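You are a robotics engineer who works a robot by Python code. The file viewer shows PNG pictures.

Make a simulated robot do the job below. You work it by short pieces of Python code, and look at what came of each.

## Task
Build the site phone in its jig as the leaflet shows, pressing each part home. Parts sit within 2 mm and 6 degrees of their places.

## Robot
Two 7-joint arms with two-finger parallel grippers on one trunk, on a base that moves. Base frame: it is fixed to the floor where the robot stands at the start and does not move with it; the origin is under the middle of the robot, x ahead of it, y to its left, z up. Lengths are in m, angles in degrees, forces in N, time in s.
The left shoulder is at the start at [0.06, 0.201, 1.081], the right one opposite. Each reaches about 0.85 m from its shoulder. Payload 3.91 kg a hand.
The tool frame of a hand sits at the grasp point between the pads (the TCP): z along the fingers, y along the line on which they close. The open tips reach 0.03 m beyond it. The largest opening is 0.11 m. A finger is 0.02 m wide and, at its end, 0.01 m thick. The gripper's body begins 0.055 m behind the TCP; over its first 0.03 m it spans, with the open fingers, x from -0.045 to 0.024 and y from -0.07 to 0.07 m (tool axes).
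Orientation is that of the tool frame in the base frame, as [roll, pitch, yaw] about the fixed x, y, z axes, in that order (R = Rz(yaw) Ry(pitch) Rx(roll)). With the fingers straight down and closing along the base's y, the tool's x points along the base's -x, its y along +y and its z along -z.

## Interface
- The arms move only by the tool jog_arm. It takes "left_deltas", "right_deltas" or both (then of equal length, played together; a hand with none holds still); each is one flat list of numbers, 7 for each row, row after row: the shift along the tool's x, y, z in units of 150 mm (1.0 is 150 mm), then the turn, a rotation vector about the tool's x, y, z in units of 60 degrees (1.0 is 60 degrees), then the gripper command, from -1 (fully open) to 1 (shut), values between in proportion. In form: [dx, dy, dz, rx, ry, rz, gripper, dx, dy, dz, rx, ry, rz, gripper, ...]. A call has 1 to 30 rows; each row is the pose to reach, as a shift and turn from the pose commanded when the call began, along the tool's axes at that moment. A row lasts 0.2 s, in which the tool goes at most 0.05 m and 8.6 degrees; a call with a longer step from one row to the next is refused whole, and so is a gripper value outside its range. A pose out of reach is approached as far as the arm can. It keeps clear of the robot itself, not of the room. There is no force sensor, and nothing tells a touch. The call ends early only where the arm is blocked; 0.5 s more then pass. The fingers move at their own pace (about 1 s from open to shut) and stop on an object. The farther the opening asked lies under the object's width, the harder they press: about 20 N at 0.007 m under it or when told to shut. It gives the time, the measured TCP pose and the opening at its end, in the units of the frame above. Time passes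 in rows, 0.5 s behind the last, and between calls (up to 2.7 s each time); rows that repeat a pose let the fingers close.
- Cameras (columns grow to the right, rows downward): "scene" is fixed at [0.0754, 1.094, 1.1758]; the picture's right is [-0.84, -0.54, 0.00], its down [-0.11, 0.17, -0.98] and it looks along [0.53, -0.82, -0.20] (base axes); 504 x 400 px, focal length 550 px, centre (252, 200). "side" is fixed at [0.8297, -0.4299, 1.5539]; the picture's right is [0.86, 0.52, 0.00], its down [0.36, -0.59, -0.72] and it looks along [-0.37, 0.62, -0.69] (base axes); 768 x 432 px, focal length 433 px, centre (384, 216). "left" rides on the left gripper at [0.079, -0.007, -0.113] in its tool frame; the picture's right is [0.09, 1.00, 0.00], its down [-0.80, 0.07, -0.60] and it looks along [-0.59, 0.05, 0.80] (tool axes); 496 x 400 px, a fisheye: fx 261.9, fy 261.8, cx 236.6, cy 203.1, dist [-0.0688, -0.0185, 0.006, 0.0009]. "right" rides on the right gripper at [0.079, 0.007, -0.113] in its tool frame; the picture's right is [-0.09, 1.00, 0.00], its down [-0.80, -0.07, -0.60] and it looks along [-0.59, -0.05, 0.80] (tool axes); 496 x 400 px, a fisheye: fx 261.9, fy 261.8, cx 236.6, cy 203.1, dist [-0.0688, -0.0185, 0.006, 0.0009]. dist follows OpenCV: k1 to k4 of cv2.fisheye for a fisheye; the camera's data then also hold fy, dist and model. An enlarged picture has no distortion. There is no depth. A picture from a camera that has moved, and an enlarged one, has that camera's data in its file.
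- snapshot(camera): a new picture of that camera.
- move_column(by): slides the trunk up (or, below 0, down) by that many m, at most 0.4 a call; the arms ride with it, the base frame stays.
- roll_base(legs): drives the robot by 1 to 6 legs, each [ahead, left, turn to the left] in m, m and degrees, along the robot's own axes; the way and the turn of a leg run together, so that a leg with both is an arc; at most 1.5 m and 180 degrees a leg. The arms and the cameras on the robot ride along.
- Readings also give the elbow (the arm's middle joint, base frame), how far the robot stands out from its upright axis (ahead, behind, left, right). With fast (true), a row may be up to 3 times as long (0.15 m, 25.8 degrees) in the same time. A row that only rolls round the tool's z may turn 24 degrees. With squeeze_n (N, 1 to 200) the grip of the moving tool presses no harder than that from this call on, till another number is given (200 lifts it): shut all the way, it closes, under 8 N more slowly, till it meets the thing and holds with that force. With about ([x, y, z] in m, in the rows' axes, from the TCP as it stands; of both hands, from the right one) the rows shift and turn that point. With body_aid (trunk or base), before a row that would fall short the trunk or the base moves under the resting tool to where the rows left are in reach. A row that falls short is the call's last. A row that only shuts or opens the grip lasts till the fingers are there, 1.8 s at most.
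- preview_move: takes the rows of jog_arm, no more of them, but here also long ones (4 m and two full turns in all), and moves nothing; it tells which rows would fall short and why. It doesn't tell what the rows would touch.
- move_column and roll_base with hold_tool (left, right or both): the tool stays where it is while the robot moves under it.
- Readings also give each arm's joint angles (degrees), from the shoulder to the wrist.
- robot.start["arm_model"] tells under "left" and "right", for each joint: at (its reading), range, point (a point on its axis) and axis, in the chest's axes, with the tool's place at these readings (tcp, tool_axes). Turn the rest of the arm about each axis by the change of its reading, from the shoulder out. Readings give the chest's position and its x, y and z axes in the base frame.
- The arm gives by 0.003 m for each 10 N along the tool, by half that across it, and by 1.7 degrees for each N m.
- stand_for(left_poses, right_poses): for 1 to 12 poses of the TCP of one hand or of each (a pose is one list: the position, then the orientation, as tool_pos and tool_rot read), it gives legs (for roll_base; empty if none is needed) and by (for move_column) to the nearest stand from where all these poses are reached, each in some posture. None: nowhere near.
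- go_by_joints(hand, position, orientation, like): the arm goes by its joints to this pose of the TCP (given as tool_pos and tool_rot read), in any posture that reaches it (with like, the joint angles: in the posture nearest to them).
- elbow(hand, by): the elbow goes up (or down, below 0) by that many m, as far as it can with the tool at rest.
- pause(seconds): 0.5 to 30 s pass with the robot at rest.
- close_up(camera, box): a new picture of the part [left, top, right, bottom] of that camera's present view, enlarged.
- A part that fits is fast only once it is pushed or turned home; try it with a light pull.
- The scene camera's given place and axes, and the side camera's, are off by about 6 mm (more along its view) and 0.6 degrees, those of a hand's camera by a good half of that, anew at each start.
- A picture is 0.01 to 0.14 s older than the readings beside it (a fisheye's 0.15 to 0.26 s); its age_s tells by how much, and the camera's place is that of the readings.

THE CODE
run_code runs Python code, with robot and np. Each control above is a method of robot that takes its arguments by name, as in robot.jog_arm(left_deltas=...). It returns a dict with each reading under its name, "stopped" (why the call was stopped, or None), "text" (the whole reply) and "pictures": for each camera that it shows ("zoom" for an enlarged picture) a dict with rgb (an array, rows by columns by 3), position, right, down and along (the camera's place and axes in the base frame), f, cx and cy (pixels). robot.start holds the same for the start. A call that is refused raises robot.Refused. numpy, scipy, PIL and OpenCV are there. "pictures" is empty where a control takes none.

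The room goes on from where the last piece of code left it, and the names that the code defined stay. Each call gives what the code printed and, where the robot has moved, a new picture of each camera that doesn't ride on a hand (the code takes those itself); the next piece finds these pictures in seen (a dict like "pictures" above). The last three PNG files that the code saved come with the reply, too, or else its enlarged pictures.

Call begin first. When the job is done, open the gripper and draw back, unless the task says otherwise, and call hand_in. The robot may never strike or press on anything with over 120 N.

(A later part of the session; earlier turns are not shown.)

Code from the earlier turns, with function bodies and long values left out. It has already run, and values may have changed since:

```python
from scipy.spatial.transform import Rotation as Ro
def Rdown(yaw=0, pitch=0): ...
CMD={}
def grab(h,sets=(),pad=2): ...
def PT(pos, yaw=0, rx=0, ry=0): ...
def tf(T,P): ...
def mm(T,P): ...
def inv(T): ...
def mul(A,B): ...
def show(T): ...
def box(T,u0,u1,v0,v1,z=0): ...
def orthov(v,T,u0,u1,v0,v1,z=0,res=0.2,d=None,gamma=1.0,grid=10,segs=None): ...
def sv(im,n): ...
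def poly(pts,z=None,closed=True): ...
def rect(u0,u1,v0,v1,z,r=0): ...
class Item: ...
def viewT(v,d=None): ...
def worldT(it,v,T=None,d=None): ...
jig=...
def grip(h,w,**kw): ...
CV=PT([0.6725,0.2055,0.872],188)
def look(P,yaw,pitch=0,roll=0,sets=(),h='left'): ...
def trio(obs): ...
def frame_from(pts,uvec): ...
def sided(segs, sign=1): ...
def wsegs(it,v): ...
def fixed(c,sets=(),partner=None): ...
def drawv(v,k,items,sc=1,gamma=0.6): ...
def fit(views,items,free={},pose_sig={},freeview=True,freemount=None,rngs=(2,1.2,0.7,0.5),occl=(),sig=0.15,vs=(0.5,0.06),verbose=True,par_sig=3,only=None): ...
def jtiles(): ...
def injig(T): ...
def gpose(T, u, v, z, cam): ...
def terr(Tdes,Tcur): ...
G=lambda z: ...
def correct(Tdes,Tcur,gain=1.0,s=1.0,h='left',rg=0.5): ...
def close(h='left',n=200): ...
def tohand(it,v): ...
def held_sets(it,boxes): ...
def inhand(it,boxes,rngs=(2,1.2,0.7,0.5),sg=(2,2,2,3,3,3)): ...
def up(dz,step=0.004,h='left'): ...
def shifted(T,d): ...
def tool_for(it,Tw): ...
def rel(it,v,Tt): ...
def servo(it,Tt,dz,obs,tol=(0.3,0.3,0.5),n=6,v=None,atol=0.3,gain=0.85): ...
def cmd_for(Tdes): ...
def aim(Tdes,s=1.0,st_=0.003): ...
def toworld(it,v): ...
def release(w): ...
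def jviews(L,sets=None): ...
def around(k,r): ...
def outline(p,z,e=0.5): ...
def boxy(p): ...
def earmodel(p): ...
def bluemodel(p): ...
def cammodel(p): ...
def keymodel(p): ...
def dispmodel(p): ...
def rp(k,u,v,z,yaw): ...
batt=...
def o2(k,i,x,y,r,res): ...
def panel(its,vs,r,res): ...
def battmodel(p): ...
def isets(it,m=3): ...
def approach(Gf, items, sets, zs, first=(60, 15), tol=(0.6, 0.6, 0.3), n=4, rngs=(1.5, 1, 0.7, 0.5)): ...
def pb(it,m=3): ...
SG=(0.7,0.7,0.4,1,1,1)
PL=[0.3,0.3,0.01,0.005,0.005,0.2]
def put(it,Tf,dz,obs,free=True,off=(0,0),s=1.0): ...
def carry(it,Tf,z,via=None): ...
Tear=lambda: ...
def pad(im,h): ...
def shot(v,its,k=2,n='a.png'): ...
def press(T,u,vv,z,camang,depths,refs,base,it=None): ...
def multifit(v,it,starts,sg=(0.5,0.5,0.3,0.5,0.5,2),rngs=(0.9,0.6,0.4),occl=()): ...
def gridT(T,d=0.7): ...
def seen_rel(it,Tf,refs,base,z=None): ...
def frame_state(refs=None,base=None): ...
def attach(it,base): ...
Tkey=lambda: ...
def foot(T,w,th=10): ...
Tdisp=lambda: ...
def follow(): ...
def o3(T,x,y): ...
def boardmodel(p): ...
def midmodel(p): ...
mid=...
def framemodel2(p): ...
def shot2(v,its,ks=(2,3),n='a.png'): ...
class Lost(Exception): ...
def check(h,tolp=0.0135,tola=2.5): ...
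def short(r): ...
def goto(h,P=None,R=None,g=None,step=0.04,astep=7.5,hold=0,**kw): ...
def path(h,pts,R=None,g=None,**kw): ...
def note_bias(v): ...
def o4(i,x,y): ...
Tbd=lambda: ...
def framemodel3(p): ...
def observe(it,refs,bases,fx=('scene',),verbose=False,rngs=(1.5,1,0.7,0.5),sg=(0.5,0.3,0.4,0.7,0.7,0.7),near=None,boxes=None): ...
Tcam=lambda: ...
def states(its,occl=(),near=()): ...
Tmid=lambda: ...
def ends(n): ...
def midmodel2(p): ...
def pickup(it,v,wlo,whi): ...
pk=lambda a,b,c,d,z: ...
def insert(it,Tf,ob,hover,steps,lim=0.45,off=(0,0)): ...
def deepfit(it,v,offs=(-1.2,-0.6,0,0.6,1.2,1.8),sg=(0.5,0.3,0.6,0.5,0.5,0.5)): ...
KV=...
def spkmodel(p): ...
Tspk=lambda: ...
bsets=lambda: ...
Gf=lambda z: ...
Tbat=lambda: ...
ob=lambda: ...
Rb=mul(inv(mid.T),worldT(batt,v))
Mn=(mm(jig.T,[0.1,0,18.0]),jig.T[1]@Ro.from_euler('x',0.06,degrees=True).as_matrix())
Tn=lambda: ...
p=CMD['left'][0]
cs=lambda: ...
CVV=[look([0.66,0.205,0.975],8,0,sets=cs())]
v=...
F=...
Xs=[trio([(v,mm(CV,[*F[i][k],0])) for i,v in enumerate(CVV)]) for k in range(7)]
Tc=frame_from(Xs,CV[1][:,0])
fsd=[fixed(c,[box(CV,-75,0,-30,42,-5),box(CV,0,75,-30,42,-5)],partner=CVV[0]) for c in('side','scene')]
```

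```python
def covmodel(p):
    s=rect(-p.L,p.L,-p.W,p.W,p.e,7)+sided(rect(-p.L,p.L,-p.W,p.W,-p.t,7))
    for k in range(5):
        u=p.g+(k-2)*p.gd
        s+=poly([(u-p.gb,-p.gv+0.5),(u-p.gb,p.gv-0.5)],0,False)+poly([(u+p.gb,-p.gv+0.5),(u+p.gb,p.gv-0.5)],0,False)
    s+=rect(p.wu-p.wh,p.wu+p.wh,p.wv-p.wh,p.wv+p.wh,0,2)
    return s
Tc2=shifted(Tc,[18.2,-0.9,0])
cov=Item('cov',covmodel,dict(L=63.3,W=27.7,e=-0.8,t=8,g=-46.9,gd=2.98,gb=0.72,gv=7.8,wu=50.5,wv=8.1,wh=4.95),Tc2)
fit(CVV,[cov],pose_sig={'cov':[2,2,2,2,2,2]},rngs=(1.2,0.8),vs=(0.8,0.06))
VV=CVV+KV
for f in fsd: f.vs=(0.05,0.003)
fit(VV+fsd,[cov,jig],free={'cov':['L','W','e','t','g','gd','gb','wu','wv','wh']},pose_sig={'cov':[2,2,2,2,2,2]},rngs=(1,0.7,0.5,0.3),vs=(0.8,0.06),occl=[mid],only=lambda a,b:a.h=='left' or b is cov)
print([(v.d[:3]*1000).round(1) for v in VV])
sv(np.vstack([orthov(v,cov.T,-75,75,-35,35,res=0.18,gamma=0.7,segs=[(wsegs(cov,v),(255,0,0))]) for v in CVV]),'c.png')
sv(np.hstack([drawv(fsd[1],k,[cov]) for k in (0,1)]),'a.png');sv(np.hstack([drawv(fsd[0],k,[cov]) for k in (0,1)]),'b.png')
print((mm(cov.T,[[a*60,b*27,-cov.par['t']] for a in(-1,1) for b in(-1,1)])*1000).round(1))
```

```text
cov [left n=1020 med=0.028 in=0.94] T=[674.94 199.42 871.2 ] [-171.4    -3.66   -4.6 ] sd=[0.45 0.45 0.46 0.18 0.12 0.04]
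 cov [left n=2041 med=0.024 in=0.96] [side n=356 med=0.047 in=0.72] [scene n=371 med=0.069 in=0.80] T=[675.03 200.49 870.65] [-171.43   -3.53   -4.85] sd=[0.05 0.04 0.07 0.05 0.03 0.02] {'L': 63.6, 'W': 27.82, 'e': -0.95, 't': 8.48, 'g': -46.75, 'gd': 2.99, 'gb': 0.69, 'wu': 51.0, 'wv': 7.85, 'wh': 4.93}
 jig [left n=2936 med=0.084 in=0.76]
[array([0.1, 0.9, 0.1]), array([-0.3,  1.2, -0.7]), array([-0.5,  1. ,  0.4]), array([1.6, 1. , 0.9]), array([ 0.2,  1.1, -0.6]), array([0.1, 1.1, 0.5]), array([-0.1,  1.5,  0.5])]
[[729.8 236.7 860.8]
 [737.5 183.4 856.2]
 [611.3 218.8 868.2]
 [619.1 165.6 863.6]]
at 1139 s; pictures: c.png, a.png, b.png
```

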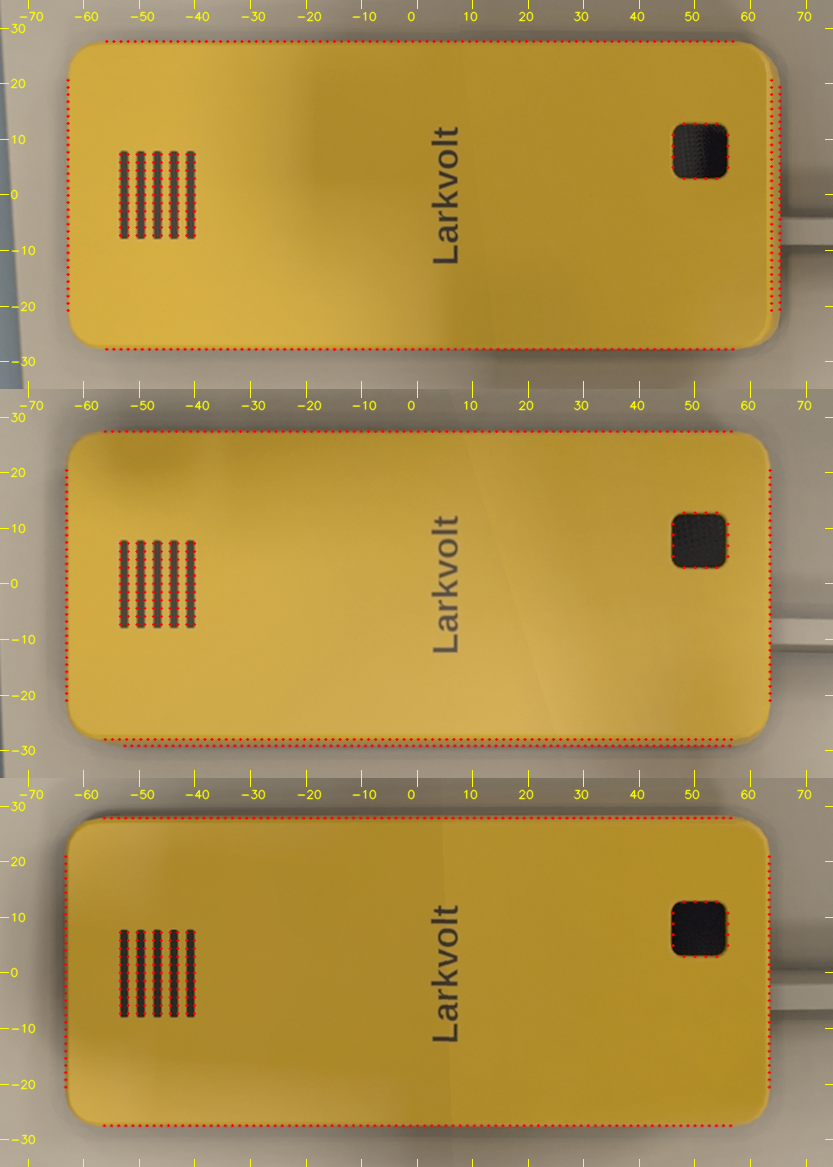

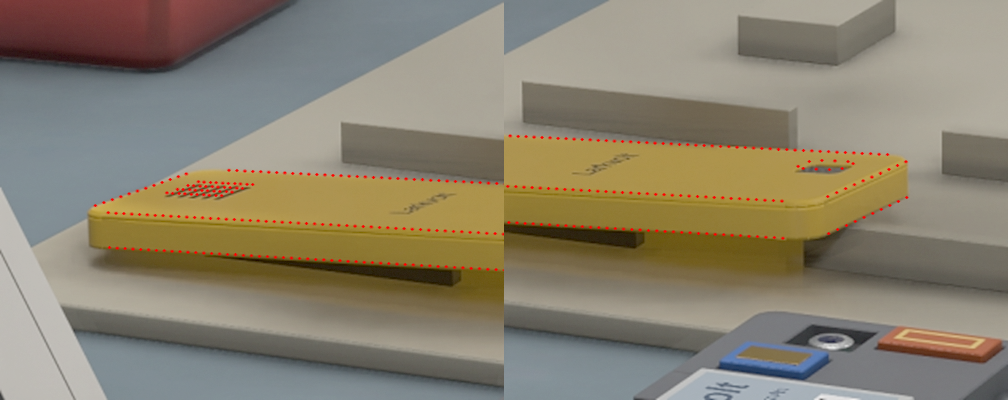

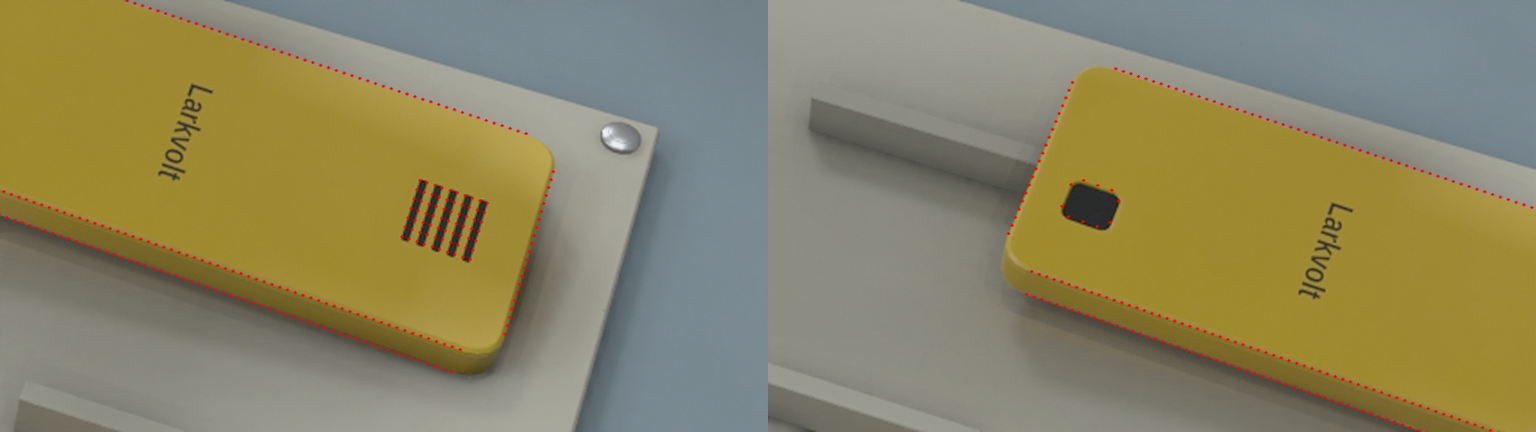

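```python
cov.occ=([-62.5,-27,-8.4],[62.5,27,-0.3])
sv(np.hstack([orthov(v,PT([cov.T[0][0],cov.T[0][1],0.8564],188.6),-70,70,-70,70,res=0.3,gamma=0.7) for v in CVV]),'b.png')
goto('left',[0.67,0.20,0.975],Rdown(8.6),step=0.025)
print(grip('left',0.068))
Gf=lambda z:gpose(cov.T,0,0,z,0)
csets=lambda:[box(cov.T,-68,0,-32,32,-3),box(cov.T,0,68,-32,32,-3)]
v=approach(Gf,[cov],csets(),[12,7],first=(45,22))
sv(np.hstack([drawv(v,k,[cov]) for k in(0,1)]),'a.png')
```

```text
0.068
 cov [left n=267 med=0.043 in=0.89]
  to go [  3.16   0.63 -16.38] [ 0.13 -0.29  0.05] d [-0.9  1.   1. ] bias [-3.1  0.   1.6]
  to go [-2.12 -1.73 -4.96] [ 0.14 -0.29  0.01] d [ 0.4  0.6 -0.6] bias [-0.8 -1.3  1.3]
  to go [-1.33  0.51 -0.74] [-0.08  0.2   0.09] d [-0.2  1.1 -0. ] bias [-0.6 -0.   2.2]
  to go [-1.86  0.08 -1.28] [-0.08  0.17  0.1 ] d [ 0.5  0.6 -0.1] bias [ 0.4 -0.2  2.9]
  to go [ 0.24  0.46 -0.42] [-0.07  0.19  0.09] d [ 0.6  0.7 -0.2] bias [-1.3  0.   2.5]
  to go [ 0.32  0.01 -0.34] [-0.08  0.18  0.09] d [0.5 0.7 0.1] bias [-1.4 -0.4  2.4]
  to go [-0.09 -0.04 -0.04] [-0.01  0.16  0.06] d [-0.6  0.7  0.7] bias [-1.  -0.3  2.2]
at 1158 s; pictures: scene, side, b.png, a.png
```

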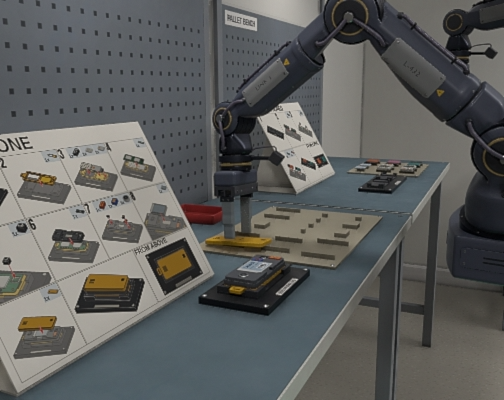

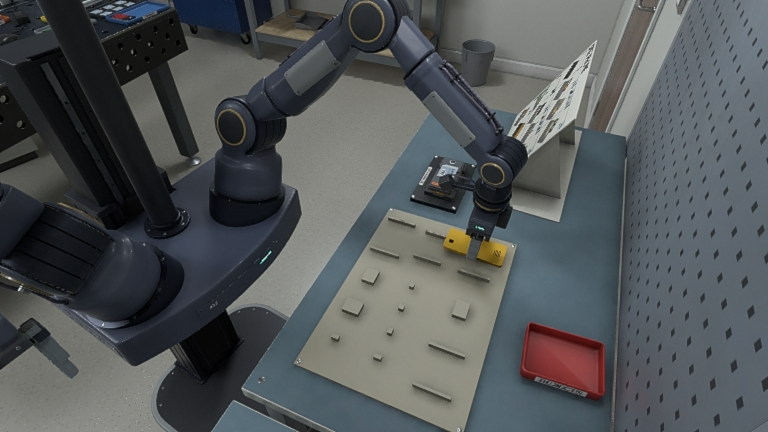

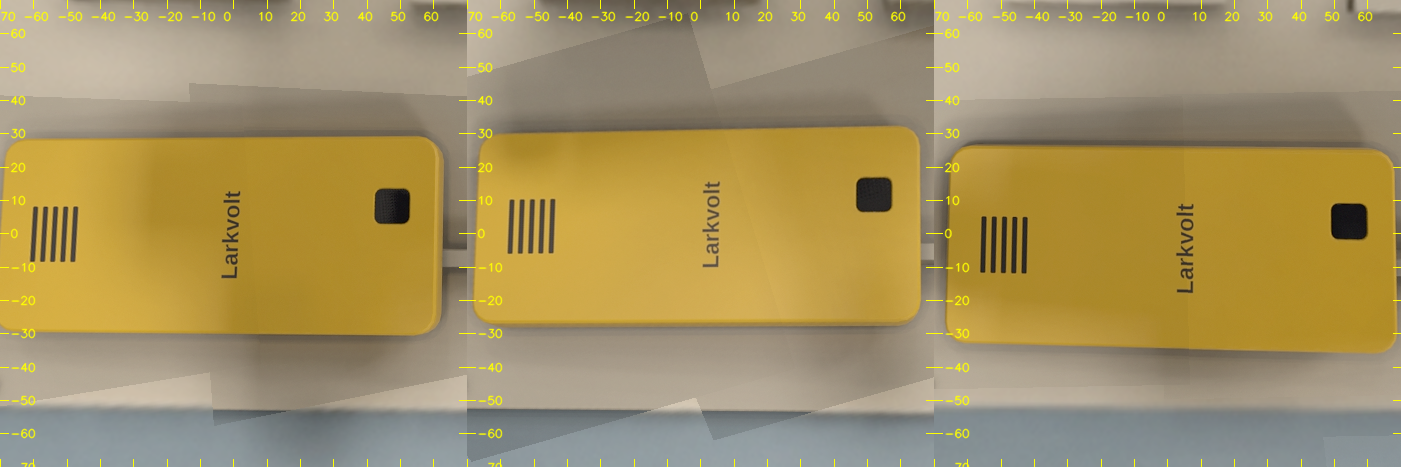

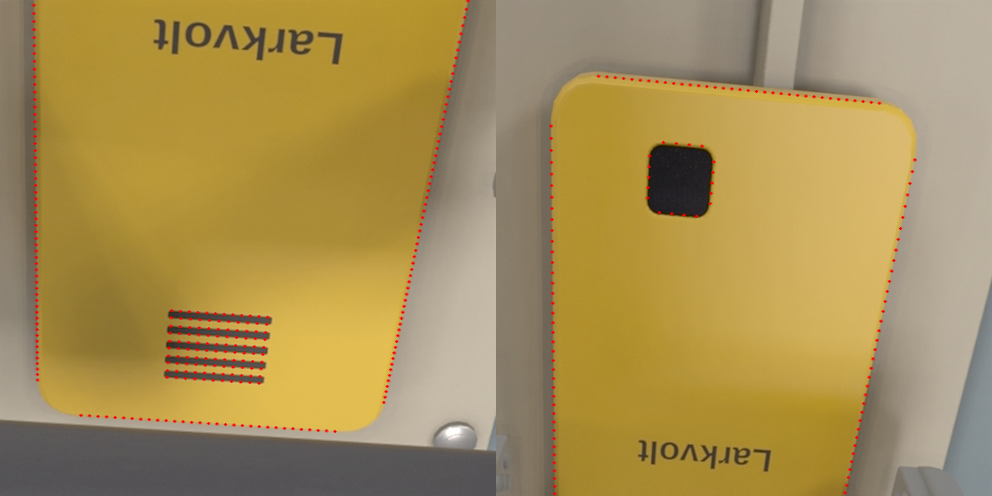

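```python
for z in (1,-6.6):
    aim(Gf(z));v=grab('left',csets());fit([v],[cov],rngs=(1.5,1,0.7,0.5),verbose=False,vs=(0.6,0.06));note_bias(v)
    e,a=terr(Gf(-6.6),viewT(v));print(e.round(2),a.round(2),(v.d[:3]*1000).round(1))
assert np.abs(e).max()<1.2
COVW=cov.T;CB=[(-68,0,-32,32,-3),(0,68,-32,32,-3)]
tohand(cov,v);print(show(cov.T));close()
cov.T=(cov.T[0]*[1,0,1]+[0,-0.0002,0],cov.T[1])
v=inhand(cov,CB,rngs=(1.2,0.7,0.5,0.3),sg=SG)
sv(np.hstack([drawv(v,k,[cov]) for k in(0,1)]),'a.png')
```

```text
[-0.07  0.15 -8.03] [-0.11  0.15  0.08] [-0.6  0.5  0.3]
[-0.15 -0.1  -0.76] [-0.08  0.21  0.08] [-0.   0.3  0.8]
(array([ 0.17,  0.11, 24.21]), array([  -0.08,   -0.21, -179.92]))
width 0.0551
 cov [left n=147 med=0.015 in=1.00] T=[ 0.68 -0.26 24.31] [  -0.07    0.08 -179.96] sd=[0.06 0.09 0.17 0.75 0.27 0.06]
   tip in part [-0.69 -0.27 -5.74] w 0.0551
at 1164 s; pictures: scene, side, a.png
```

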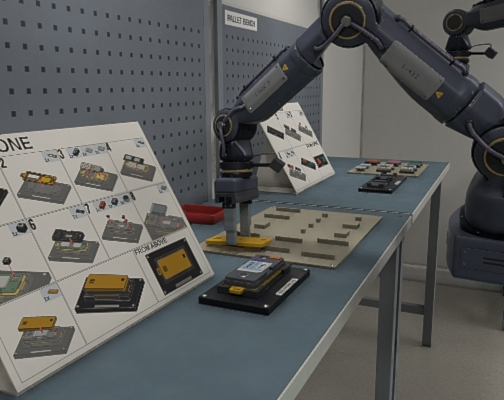

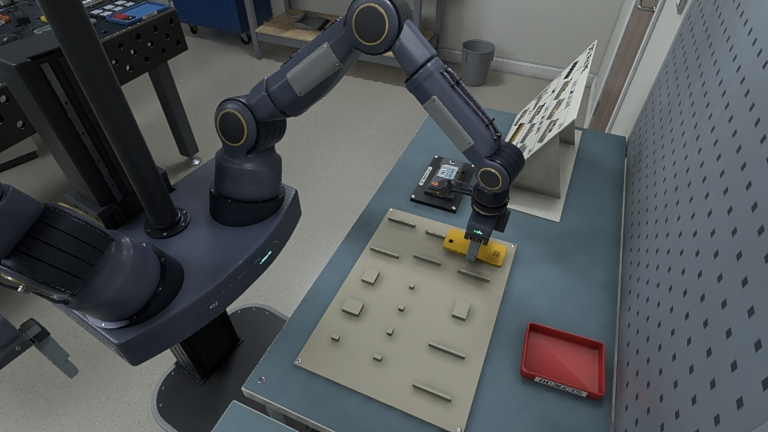

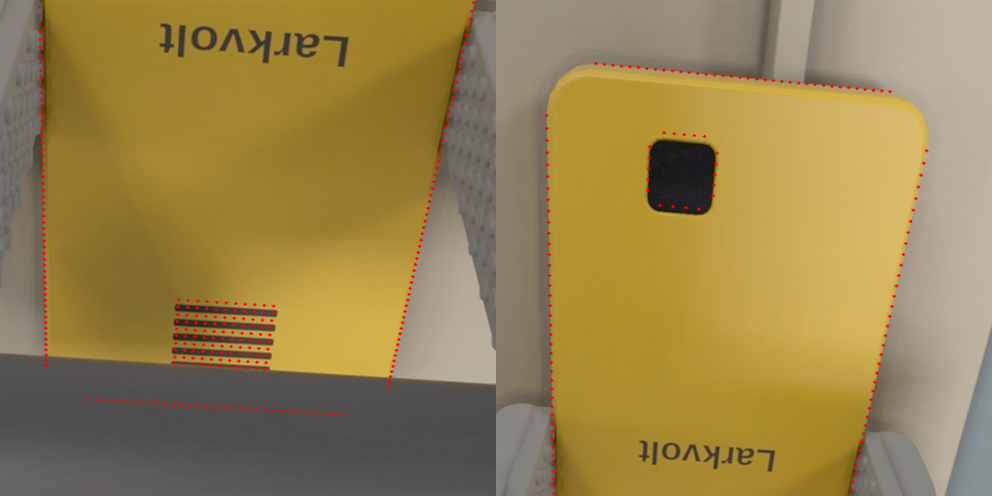

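```python
def covmodel2(p):
    s=[]
    for A,B,n in sided(rect(-p.L,p.L,-p.W,p.W,p.e,7)): s.append((A,B,-n+np.array([0,0,0.15])))
    for A,B,n in sided(rect(-p.L,p.L,-p.W,p.W,-p.t,7)): s.append((A,B,n+np.array([0,0,0.09])))
    for k in range(5):
        u=p.g+(k-2)*p.gd
        s+=poly([(u-p.gb,-p.gv+0.5),(u-p.gb,p.gv-0.5)],0,False)+poly([(u+p.gb,-p.gv+0.5),(u+p.gb,p.gv-0.5)],0,False)
    s+=rect(p.wu-p.wh,p.wu+p.wh,p.wv-p.wh,p.wv+p.wh,0,2)
    return s
Th=cov.T;par=dict(cov.par);occ=cov.occ
cov=Item('cov',covmodel2,par,COVW,occ=occ)
fit(VV+fsd,[cov,jig],free={'cov':['L','W','e','t','g','gd','gb','wu','wv','wh']},pose_sig={'cov':[2,2,2,2,2,2]},rngs=(0.7,0.5,0.3),vs=(0.8,0.06),occl=[mid],only=lambda a,b:a.h=='left' or b is cov)
cov.T=(Th[0]+[-0.0007,0,0],Th[1]);cov.hand='left'
up(10,0.002)
v=inhand(cov,CB,rngs=(1.0,0.7,0.5,0.3),sg=SG)
up(15,0.004)
v=inhand(cov,CB,rngs=(1.0,0.7,0.5,0.3),sg=SG)
sv(np.hstack([drawv(v,k,[cov]) for k in(0,1)]),'a.png')
```

```text
cov [left n=1749 med=0.021 in=0.99] [side n=283 med=0.043 in=0.97] [scene n=294 med=0.077 in=0.75] T=[675.02 200.56 870.59] [-171.42   -3.42   -4.41] sd=[0.05 0.04 0.08 0.07 0.04 0.02] {'L': 63.63, 'W': 27.81, 'e': -1.02, 't': 8.36, 'g': -46.75, 'gd': 2.98, 'gb': 0.69, 'wu': 50.96, 'wv': 7.9, 'wh': 4.92}
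 jig [left n=2935 med=0.080 in=0.77]
 cov [left n=153 med=0.020 in=0.99] T=[-0.06 -0.22 24.25] [  -0.1     0.16 -179.83] sd=[0.06 0.08 0.17 0.72 0.26 0.06]
   tip in part [ 0.04 -0.24 -5.79] w 0.0551
 cov [left n=153 med=0.013 in=0.98] T=[-0.08 -0.21 24.29] [  -0.09    0.17 -179.79] sd=[0.06 0.08 0.17 0.72 0.25 0.05]
   tip in part [ 0.06 -0.23 -5.76] w 0.0551
at 1167 s; pictures: scene, side, a.png
```

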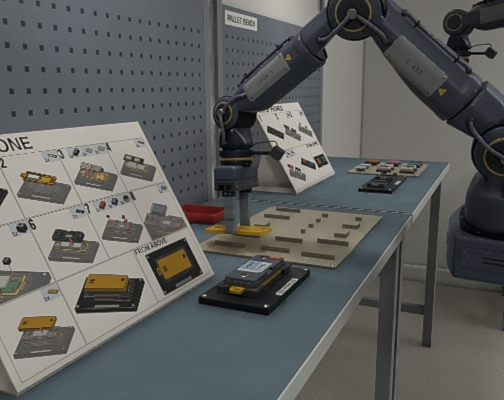

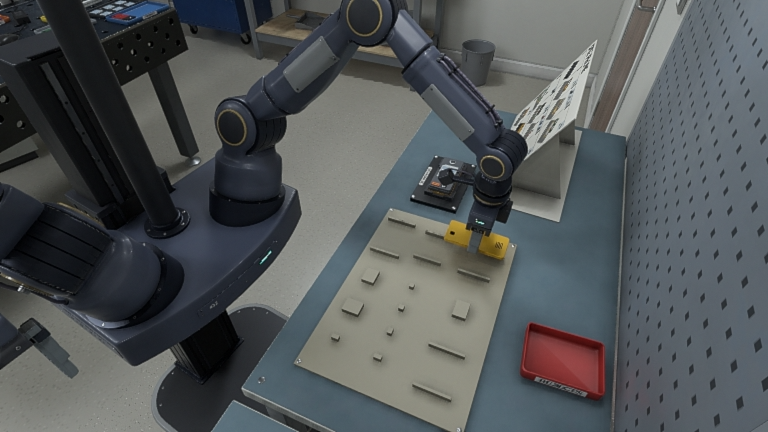

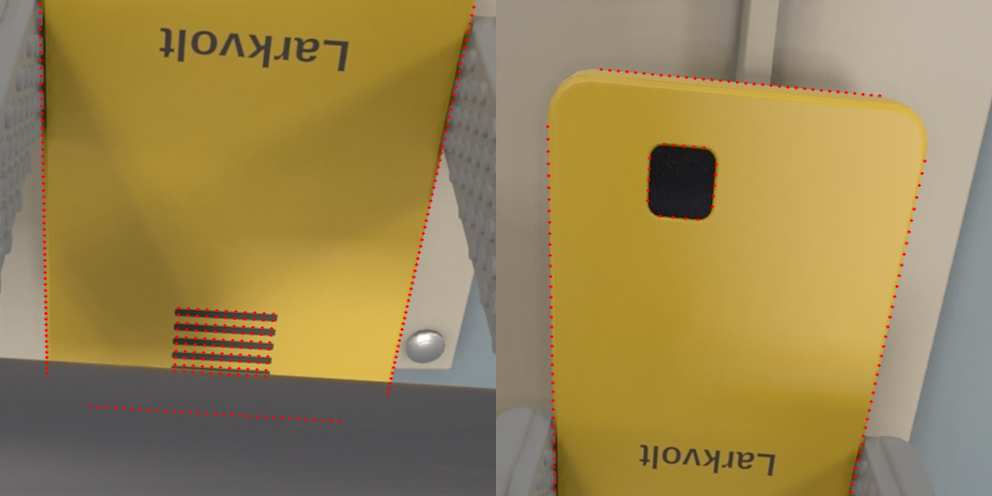

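```python
Tcov=lambda:shifted(mid.T,[0,0,3.5])
MID0=mid.T
carry(cov,Tcov,22,via=[0.56,0.22,0.965])
near=[box(mid.T,30,75,-32,32,-5)]
def ob():
    v=grab('left',jtiles()+held_sets(cov,CB)+near);v.vs=(1,0.06)
    fit([v],[jig],rngs=(2,1.2,0.7,0.5),verbose=False,occl=[cov,mid])
    fs_=[fixed(c,[box(Tcov(),-70,0,-30,30,0),box(Tcov(),0,70,-30,30,0)],partner=v) for c in('side','scene')]
    for f in fs_: f.vs=(0.05,0.003)
    fit([v]+fs_,[jig,cov],pose_sig={'cov':(0.5,0.3,0.4,0.5,0.5,0.5)},rngs=(0.8,0.6,0.4),verbose=VB,occl=[mid],only=lambda a,b:a is v or b is cov)
    v.others=fs_;return v
VB=True
for k in range(2):
    v=ob();print(rel(cov,v,Tcov()),show(cov.T))
def shot4(v,its):
    sv(np.hstack([drawv(v.others[1],k,its) for k in(0,1)]),'a.png');sv(np.hstack([drawv(v.others[0],k,its)[:,100:668] for k in(0,1)]),'b.png');sv(np.hstack([drawv(v,k,its) for k in(2,3,4)]),'c.png')
shot4(v,[cov,mid])
```

```text
jig [left n=431 med=0.060 in=0.83]
 cov [left n=152 med=0.042 in=0.99] [side n=255 med=0.044 in=0.83] [scene n=251 med=0.055 in=0.76] T=[-0.05 -0.22 24.18] [  -0.09    0.13 -179.67] sd=[0.05 0.04 0.09 0.11 0.07 0.04]
(array([-0.3299, -1.4617, 22.7145]), array([ 0.397 ,  0.2047, -0.2256])) (array([-0.05, -0.22, 24.18]), array([  -0.09,    0.13, -179.67]))
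 jig [left n=431 med=0.045 in=0.82]
 cov [left n=152 med=0.046 in=0.96] [side n=255 med=0.036 in=0.84] [scene n=248 med=0.067 in=0.94] T=[ 0.04 -0.21 24.1 ] [  -0.08    0.04 -179.62] sd=[0.06 0.03 0.09 0.1  0.06 0.04]
(array([-0.147 , -1.5442, 22.8725]), array([ 0.4684,  0.3578, -0.221 ])) (array([ 0.04, -0.21, 24.1 ]), array([  -0.08,    0.04, -179.62]))
at 1176 s; pictures: scene, side, a.png, b.png, c.png
```

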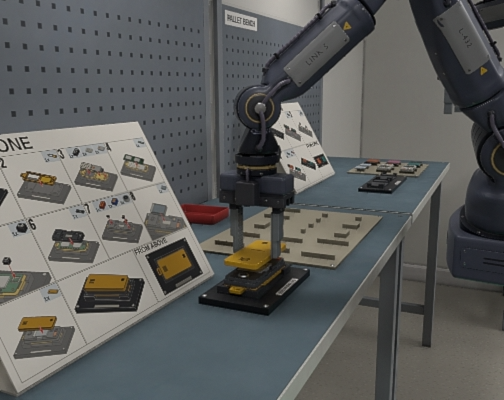

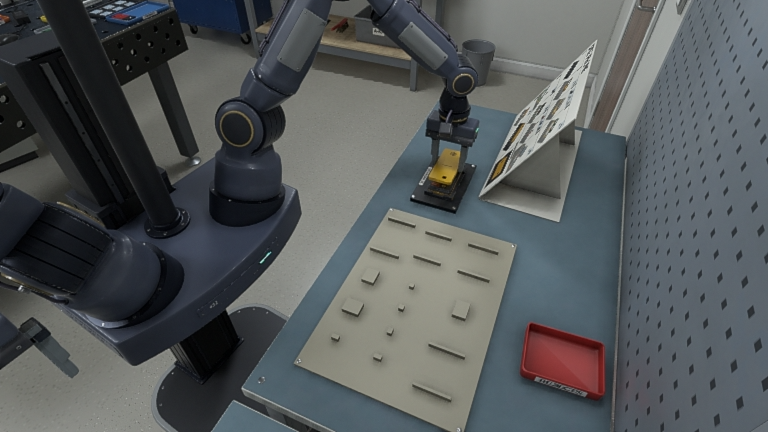

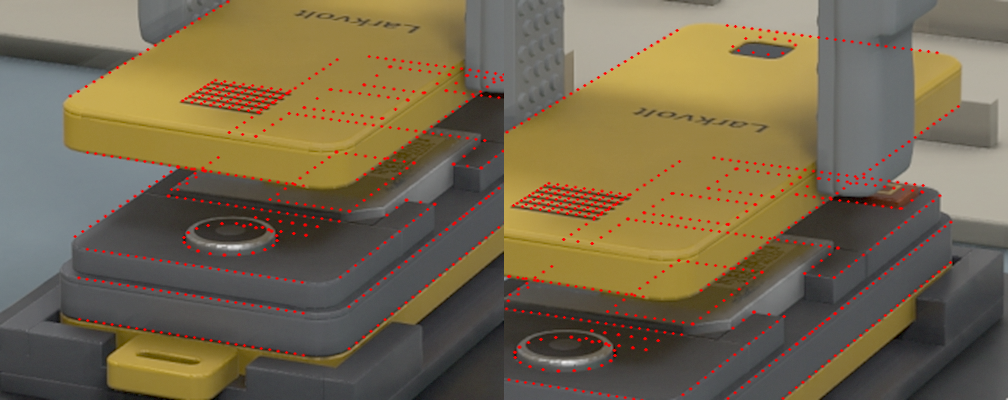

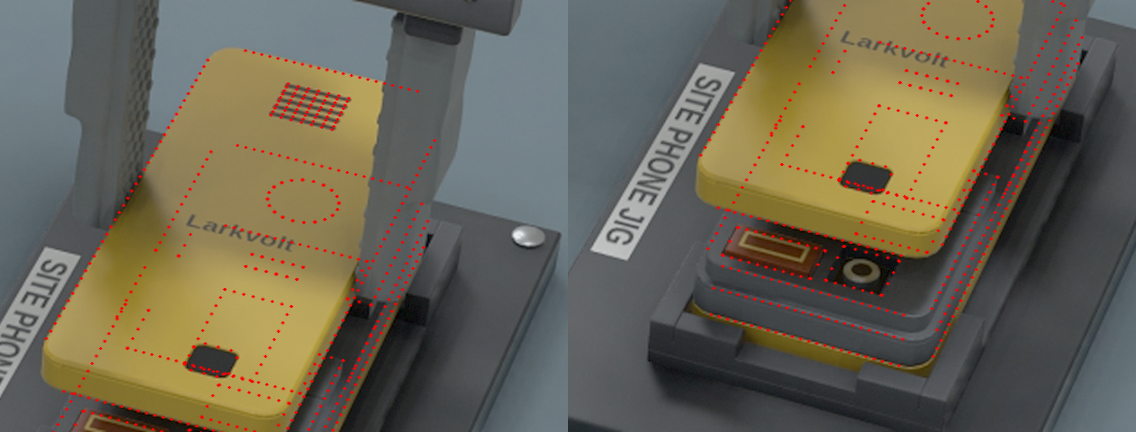

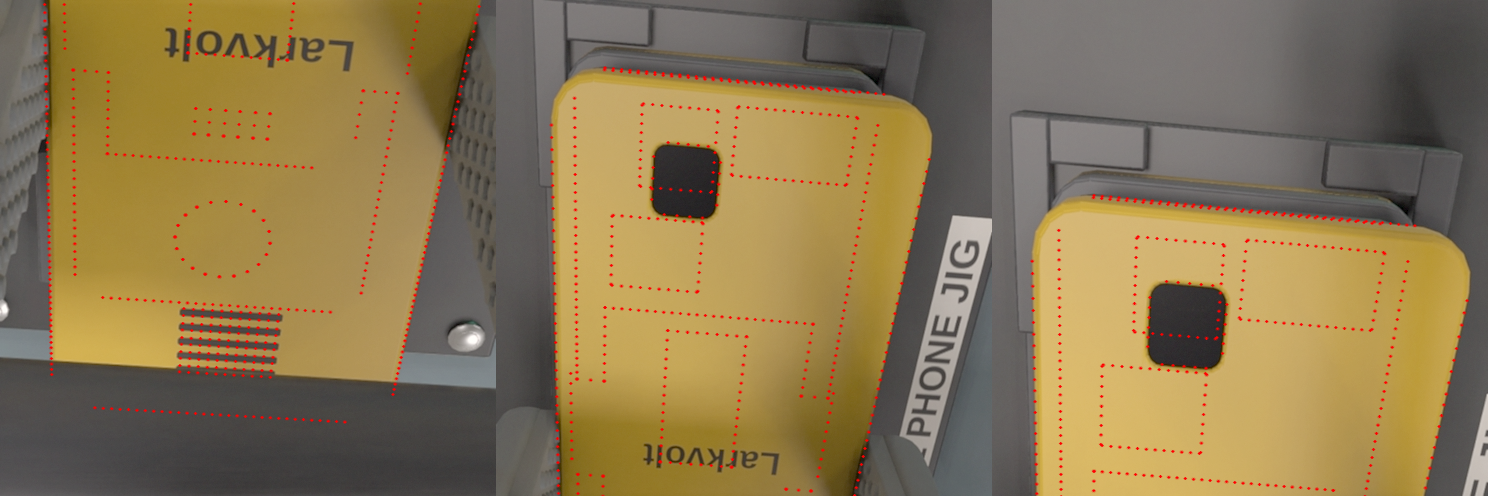

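```python
VB=False;note_bias(v)
v=insert(cov,Tcov,ob,(14,10,6.8),(),lim=0.15)
shot4(v,[cov])
```

```text
aim 14.0 part [ 0.36  0.43 14.24] [ 0.26 -0.36  0.23] | hand [-0.07 -0.25 24.29] [  -0.09    0.   -179.58] bias [-1.07 -0.38  1.11]
  aim 10.0 part [ 0.48  0.46 10.89] [ 0.32 -0.34  0.23] | hand [-0.05 -0.2  24.25] [  -0.13   -0.05 -179.51] bias [-0.7  -0.58  1.75]
  aim 6.8 part [0.35 0.04 7.12] [-0.24 -0.22 -0.03] | hand [-0.04 -0.19 24.  ] [  -0.11   -0.06 -179.61] bias [-1.03 -0.65  1.26]
at 1181 s; pictures: scene, side, a.png, b.png, c.png
```

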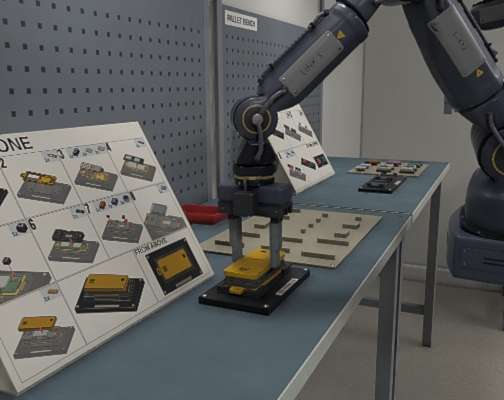

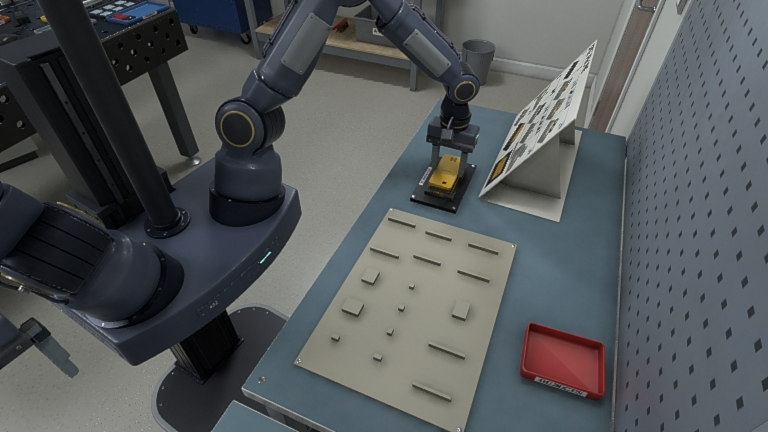

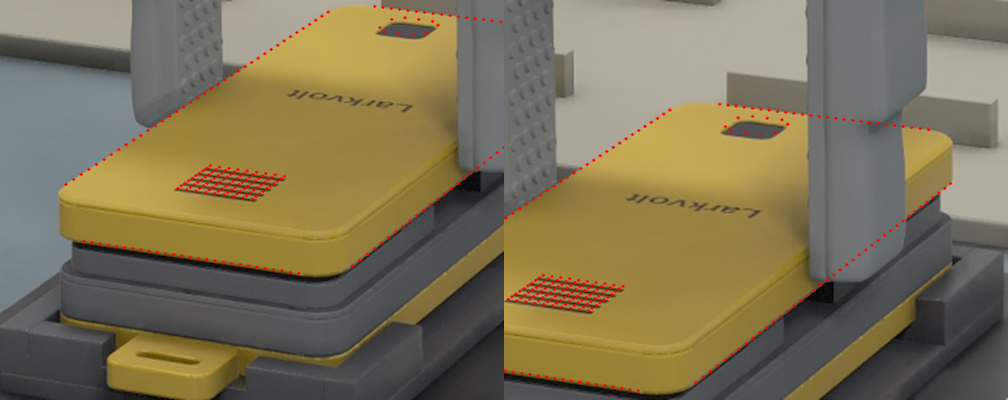

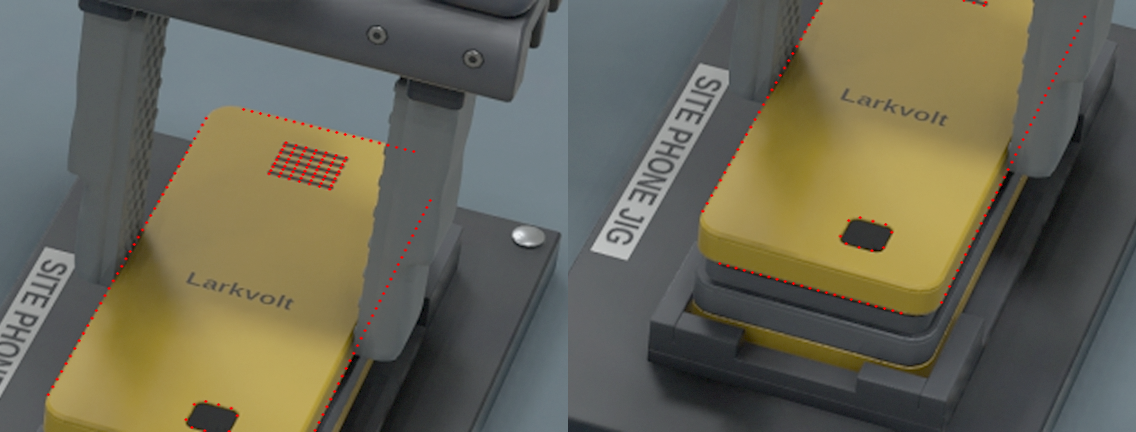

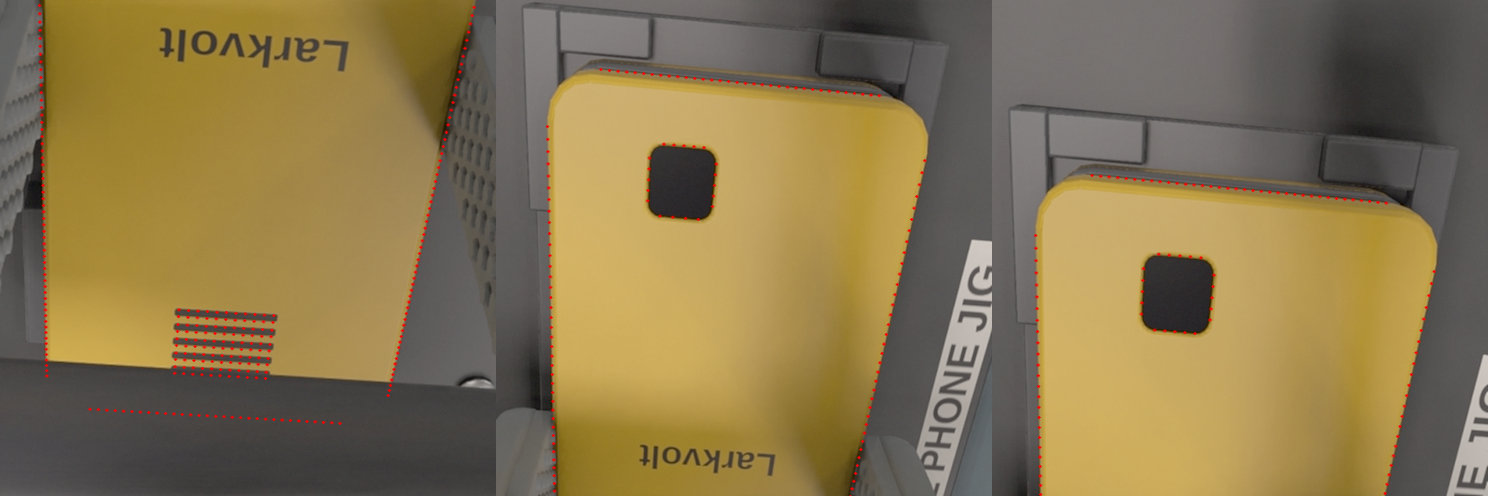

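```python
v=put(cov,Tcov,5.6,ob)
for dz in (3.2,1.2):
    v=put(cov,Tcov,dz,ob,free=False);e,a=rel(cov,v,Tcov())
    if e[2]>dz+1.2 or np.abs(a).max()>1: print('held up');break
shot4(v,[])
```

```text
aim 5.6 part [0.21 1.1  6.05] [-0.3  -0.22 -0.05] | hand [ 0.42 -0.2  24.01] [  -0.09   -0.04 -179.64] bias [-0.06 -0.    1.66]
  aim 3.2 part [-0.53  0.57  3.38] [-0.27 -0.21 -0.01] | hand [ 0.38 -0.2  24.04] [  -0.09   -0.05 -179.59] bias [-0.42  0.23  1.5 ]
  aim 1.2 part [-0.26  0.62  1.59] [-0.2  -0.18 -0.02] | hand [ 0.36 -0.18 24.01] [  -0.09   -0.05 -179.52] bias [-0.31 -0.    1.65]
at 1186 s; pictures: scene, side, a.png, b.png, c.png
```

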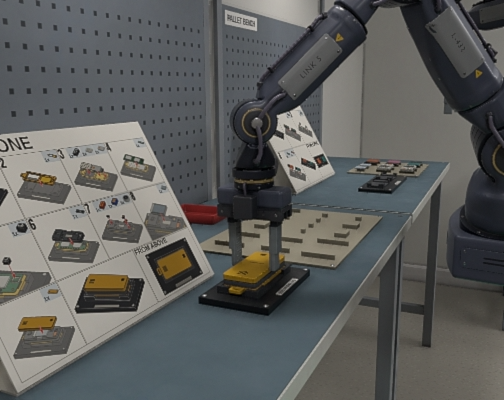

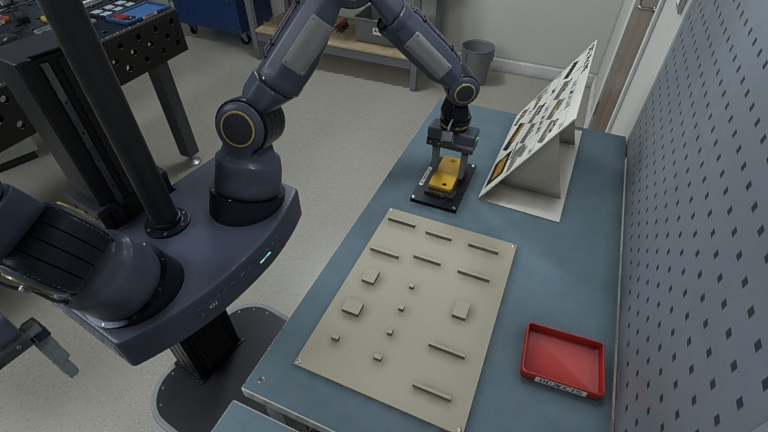

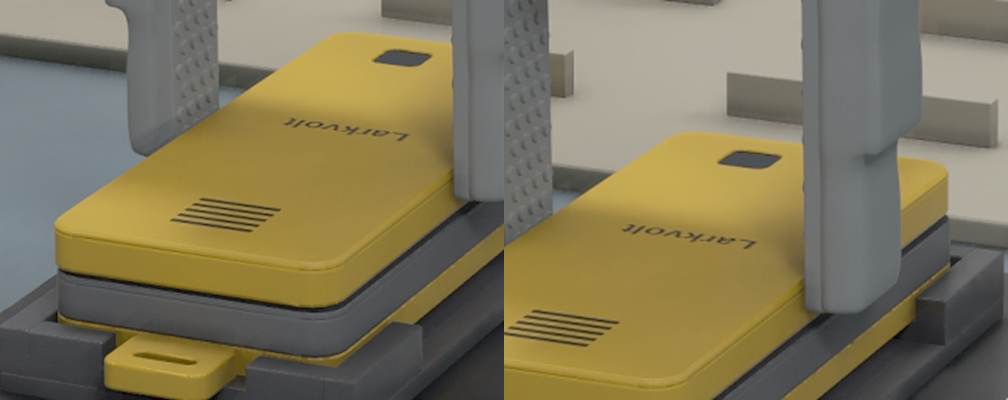

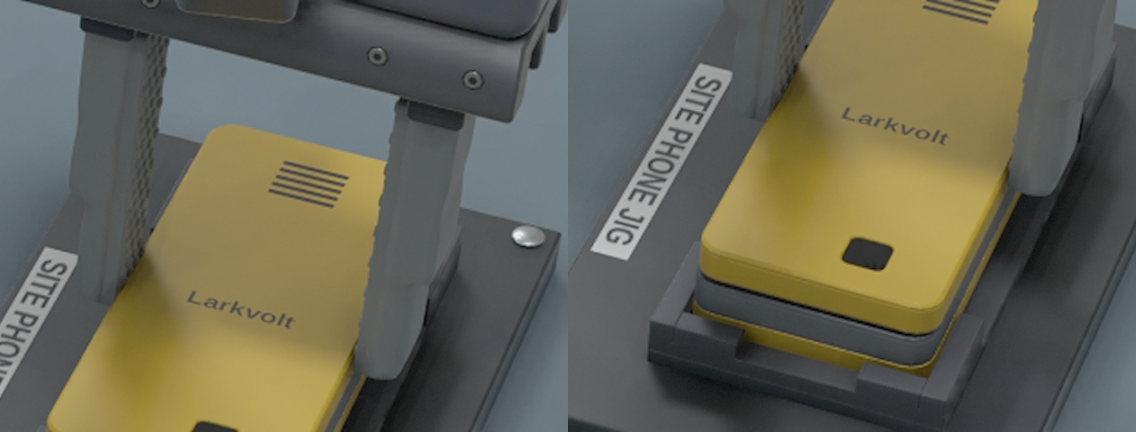

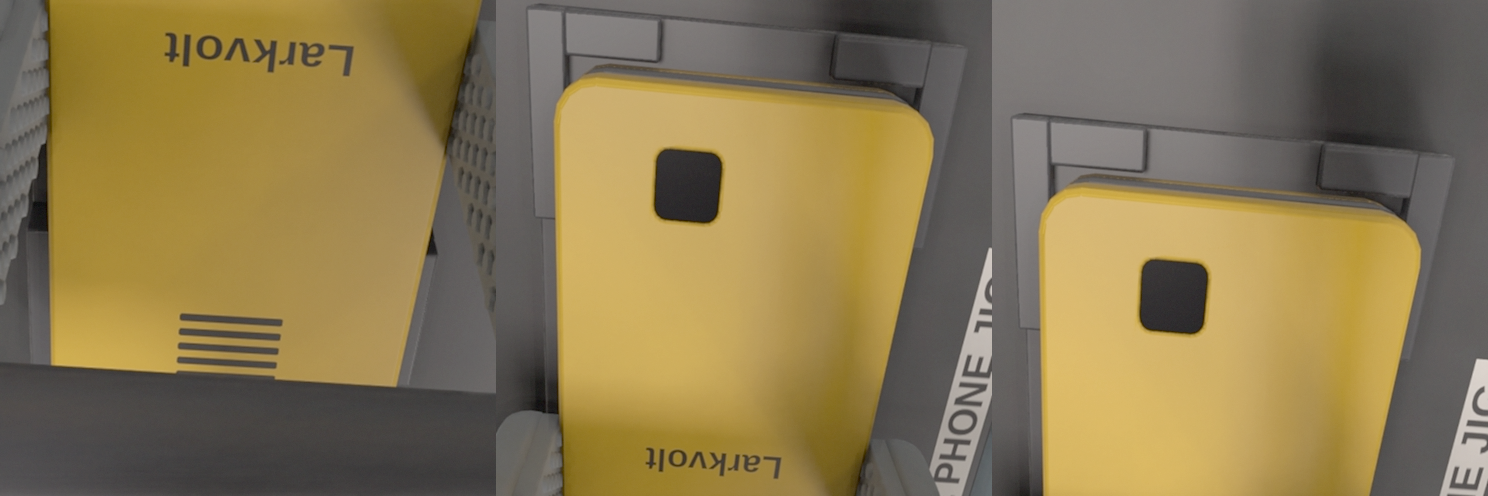

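```python
for dz in (-0.5,-2.5,-4.5,-7): v=put(cov,Tcov,dz,ob,free=False,off=(0,0.3))
shot4(v,[])
```

```text
aim -0.5 part [-0.17  0.37  0.33] [-0.26 -0.02 -0.01] | hand [ 0.55 -0.21 23.96] [  -0.08   -0.2  -179.62] bias [-0.91  0.04  2.07]
  aim -2.5 part [-0.19  0.5   0.28] [-0.27 -0.03  0.03] | hand [ 0.57 -0.19 23.95] [  -0.1    -0.21 -179.62] bias [-0.73 -0.08  4.06]
  aim -4.5 part [-0.2   0.61  0.23] [-0.25 -0.02  0.04] | hand [ 0.57 -0.19 23.94] [  -0.09   -0.23 -179.62] bias [-0.62 -0.07  6.02]
  aim -7.0 part [-0.15  0.68  0.16] [-0.17  0.09  0.04] | hand [ 0.55 -0.2  23.99] [  -0.08   -0.22 -179.63] bias [-0.56 -0.11  8.5 ]
at 1192 s; pictures: scene, side, a.png, b.png, c.png
```

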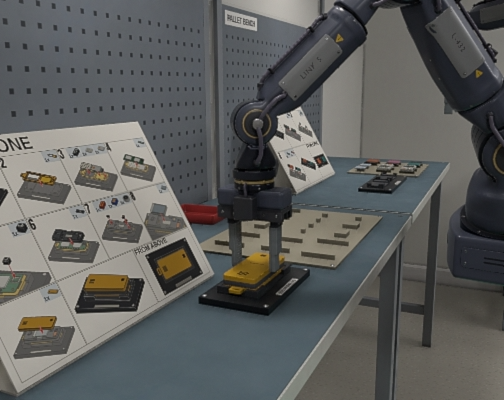

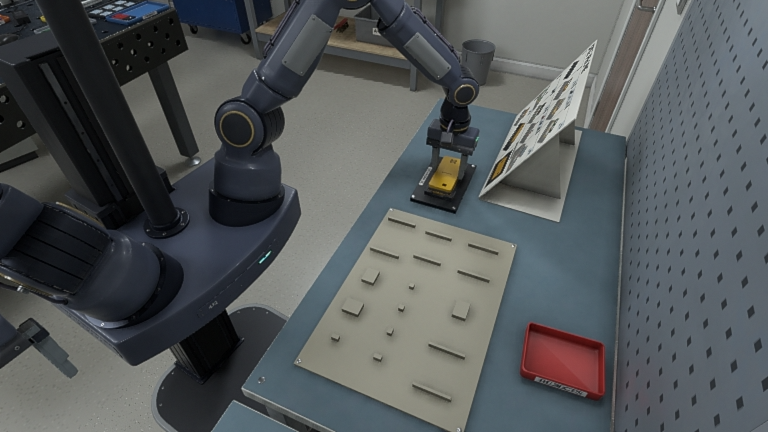

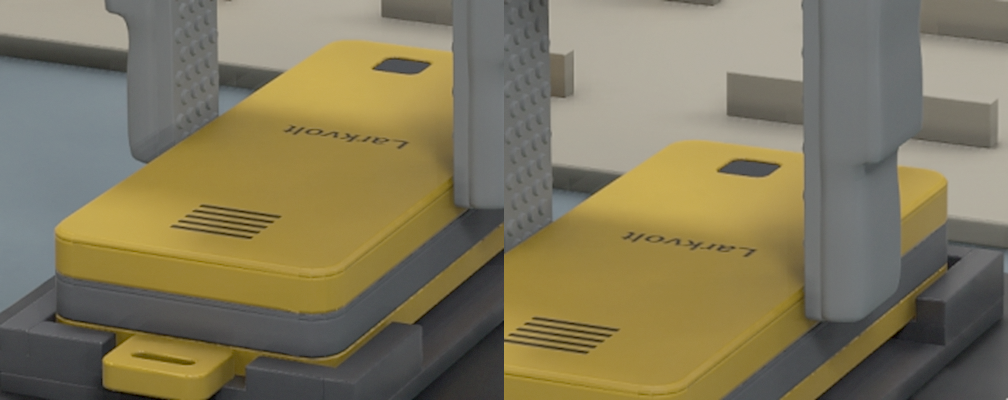

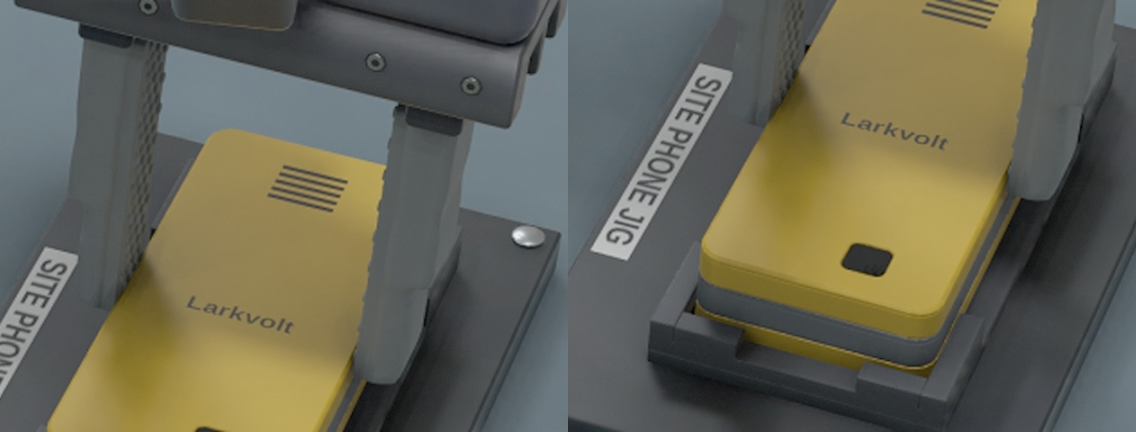

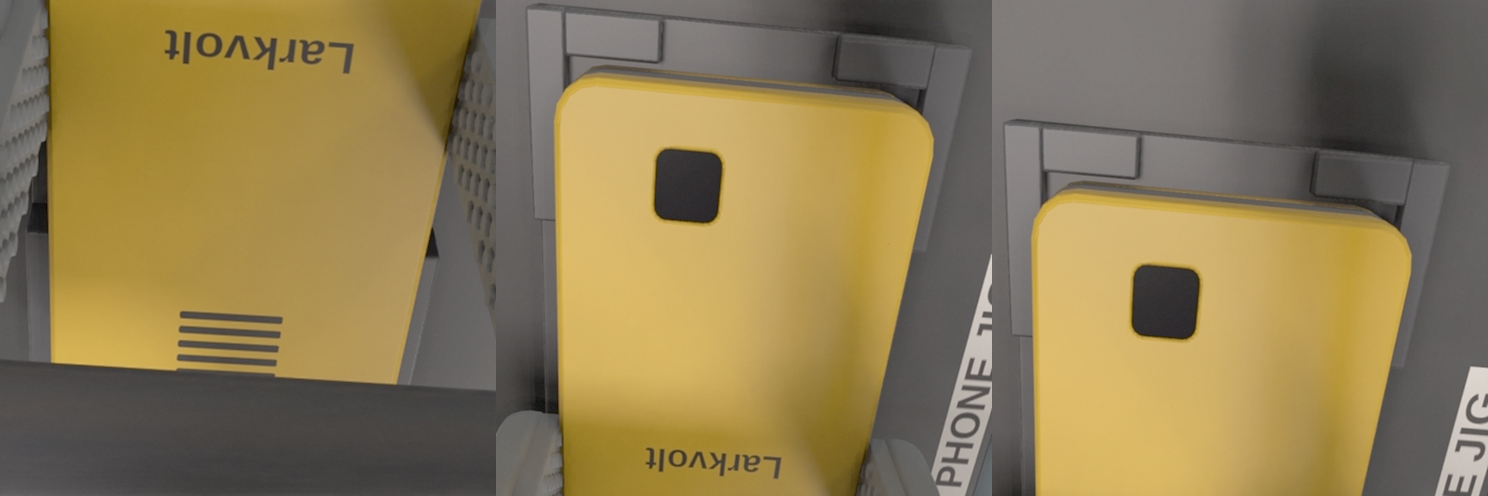

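```python
aim(tool_for(cov,shifted(Tcov(),[0,0.3,-1])),s=0.5)
v=put(cov,Tcov,2.2,ob,free=False,off=(0,0.3))
shot4(v,[])
```

```text
aim 2.2 part [0.07 0.95 2.41] [-0.44 -0.14  0.  ] | hand [ 0.61 -0.19 23.97] [  -0.1    -0.17 -179.63] bias [-0.28 -0.24  1.49]
at 1195 s; pictures: scene, side, a.png, b.png, c.png
```

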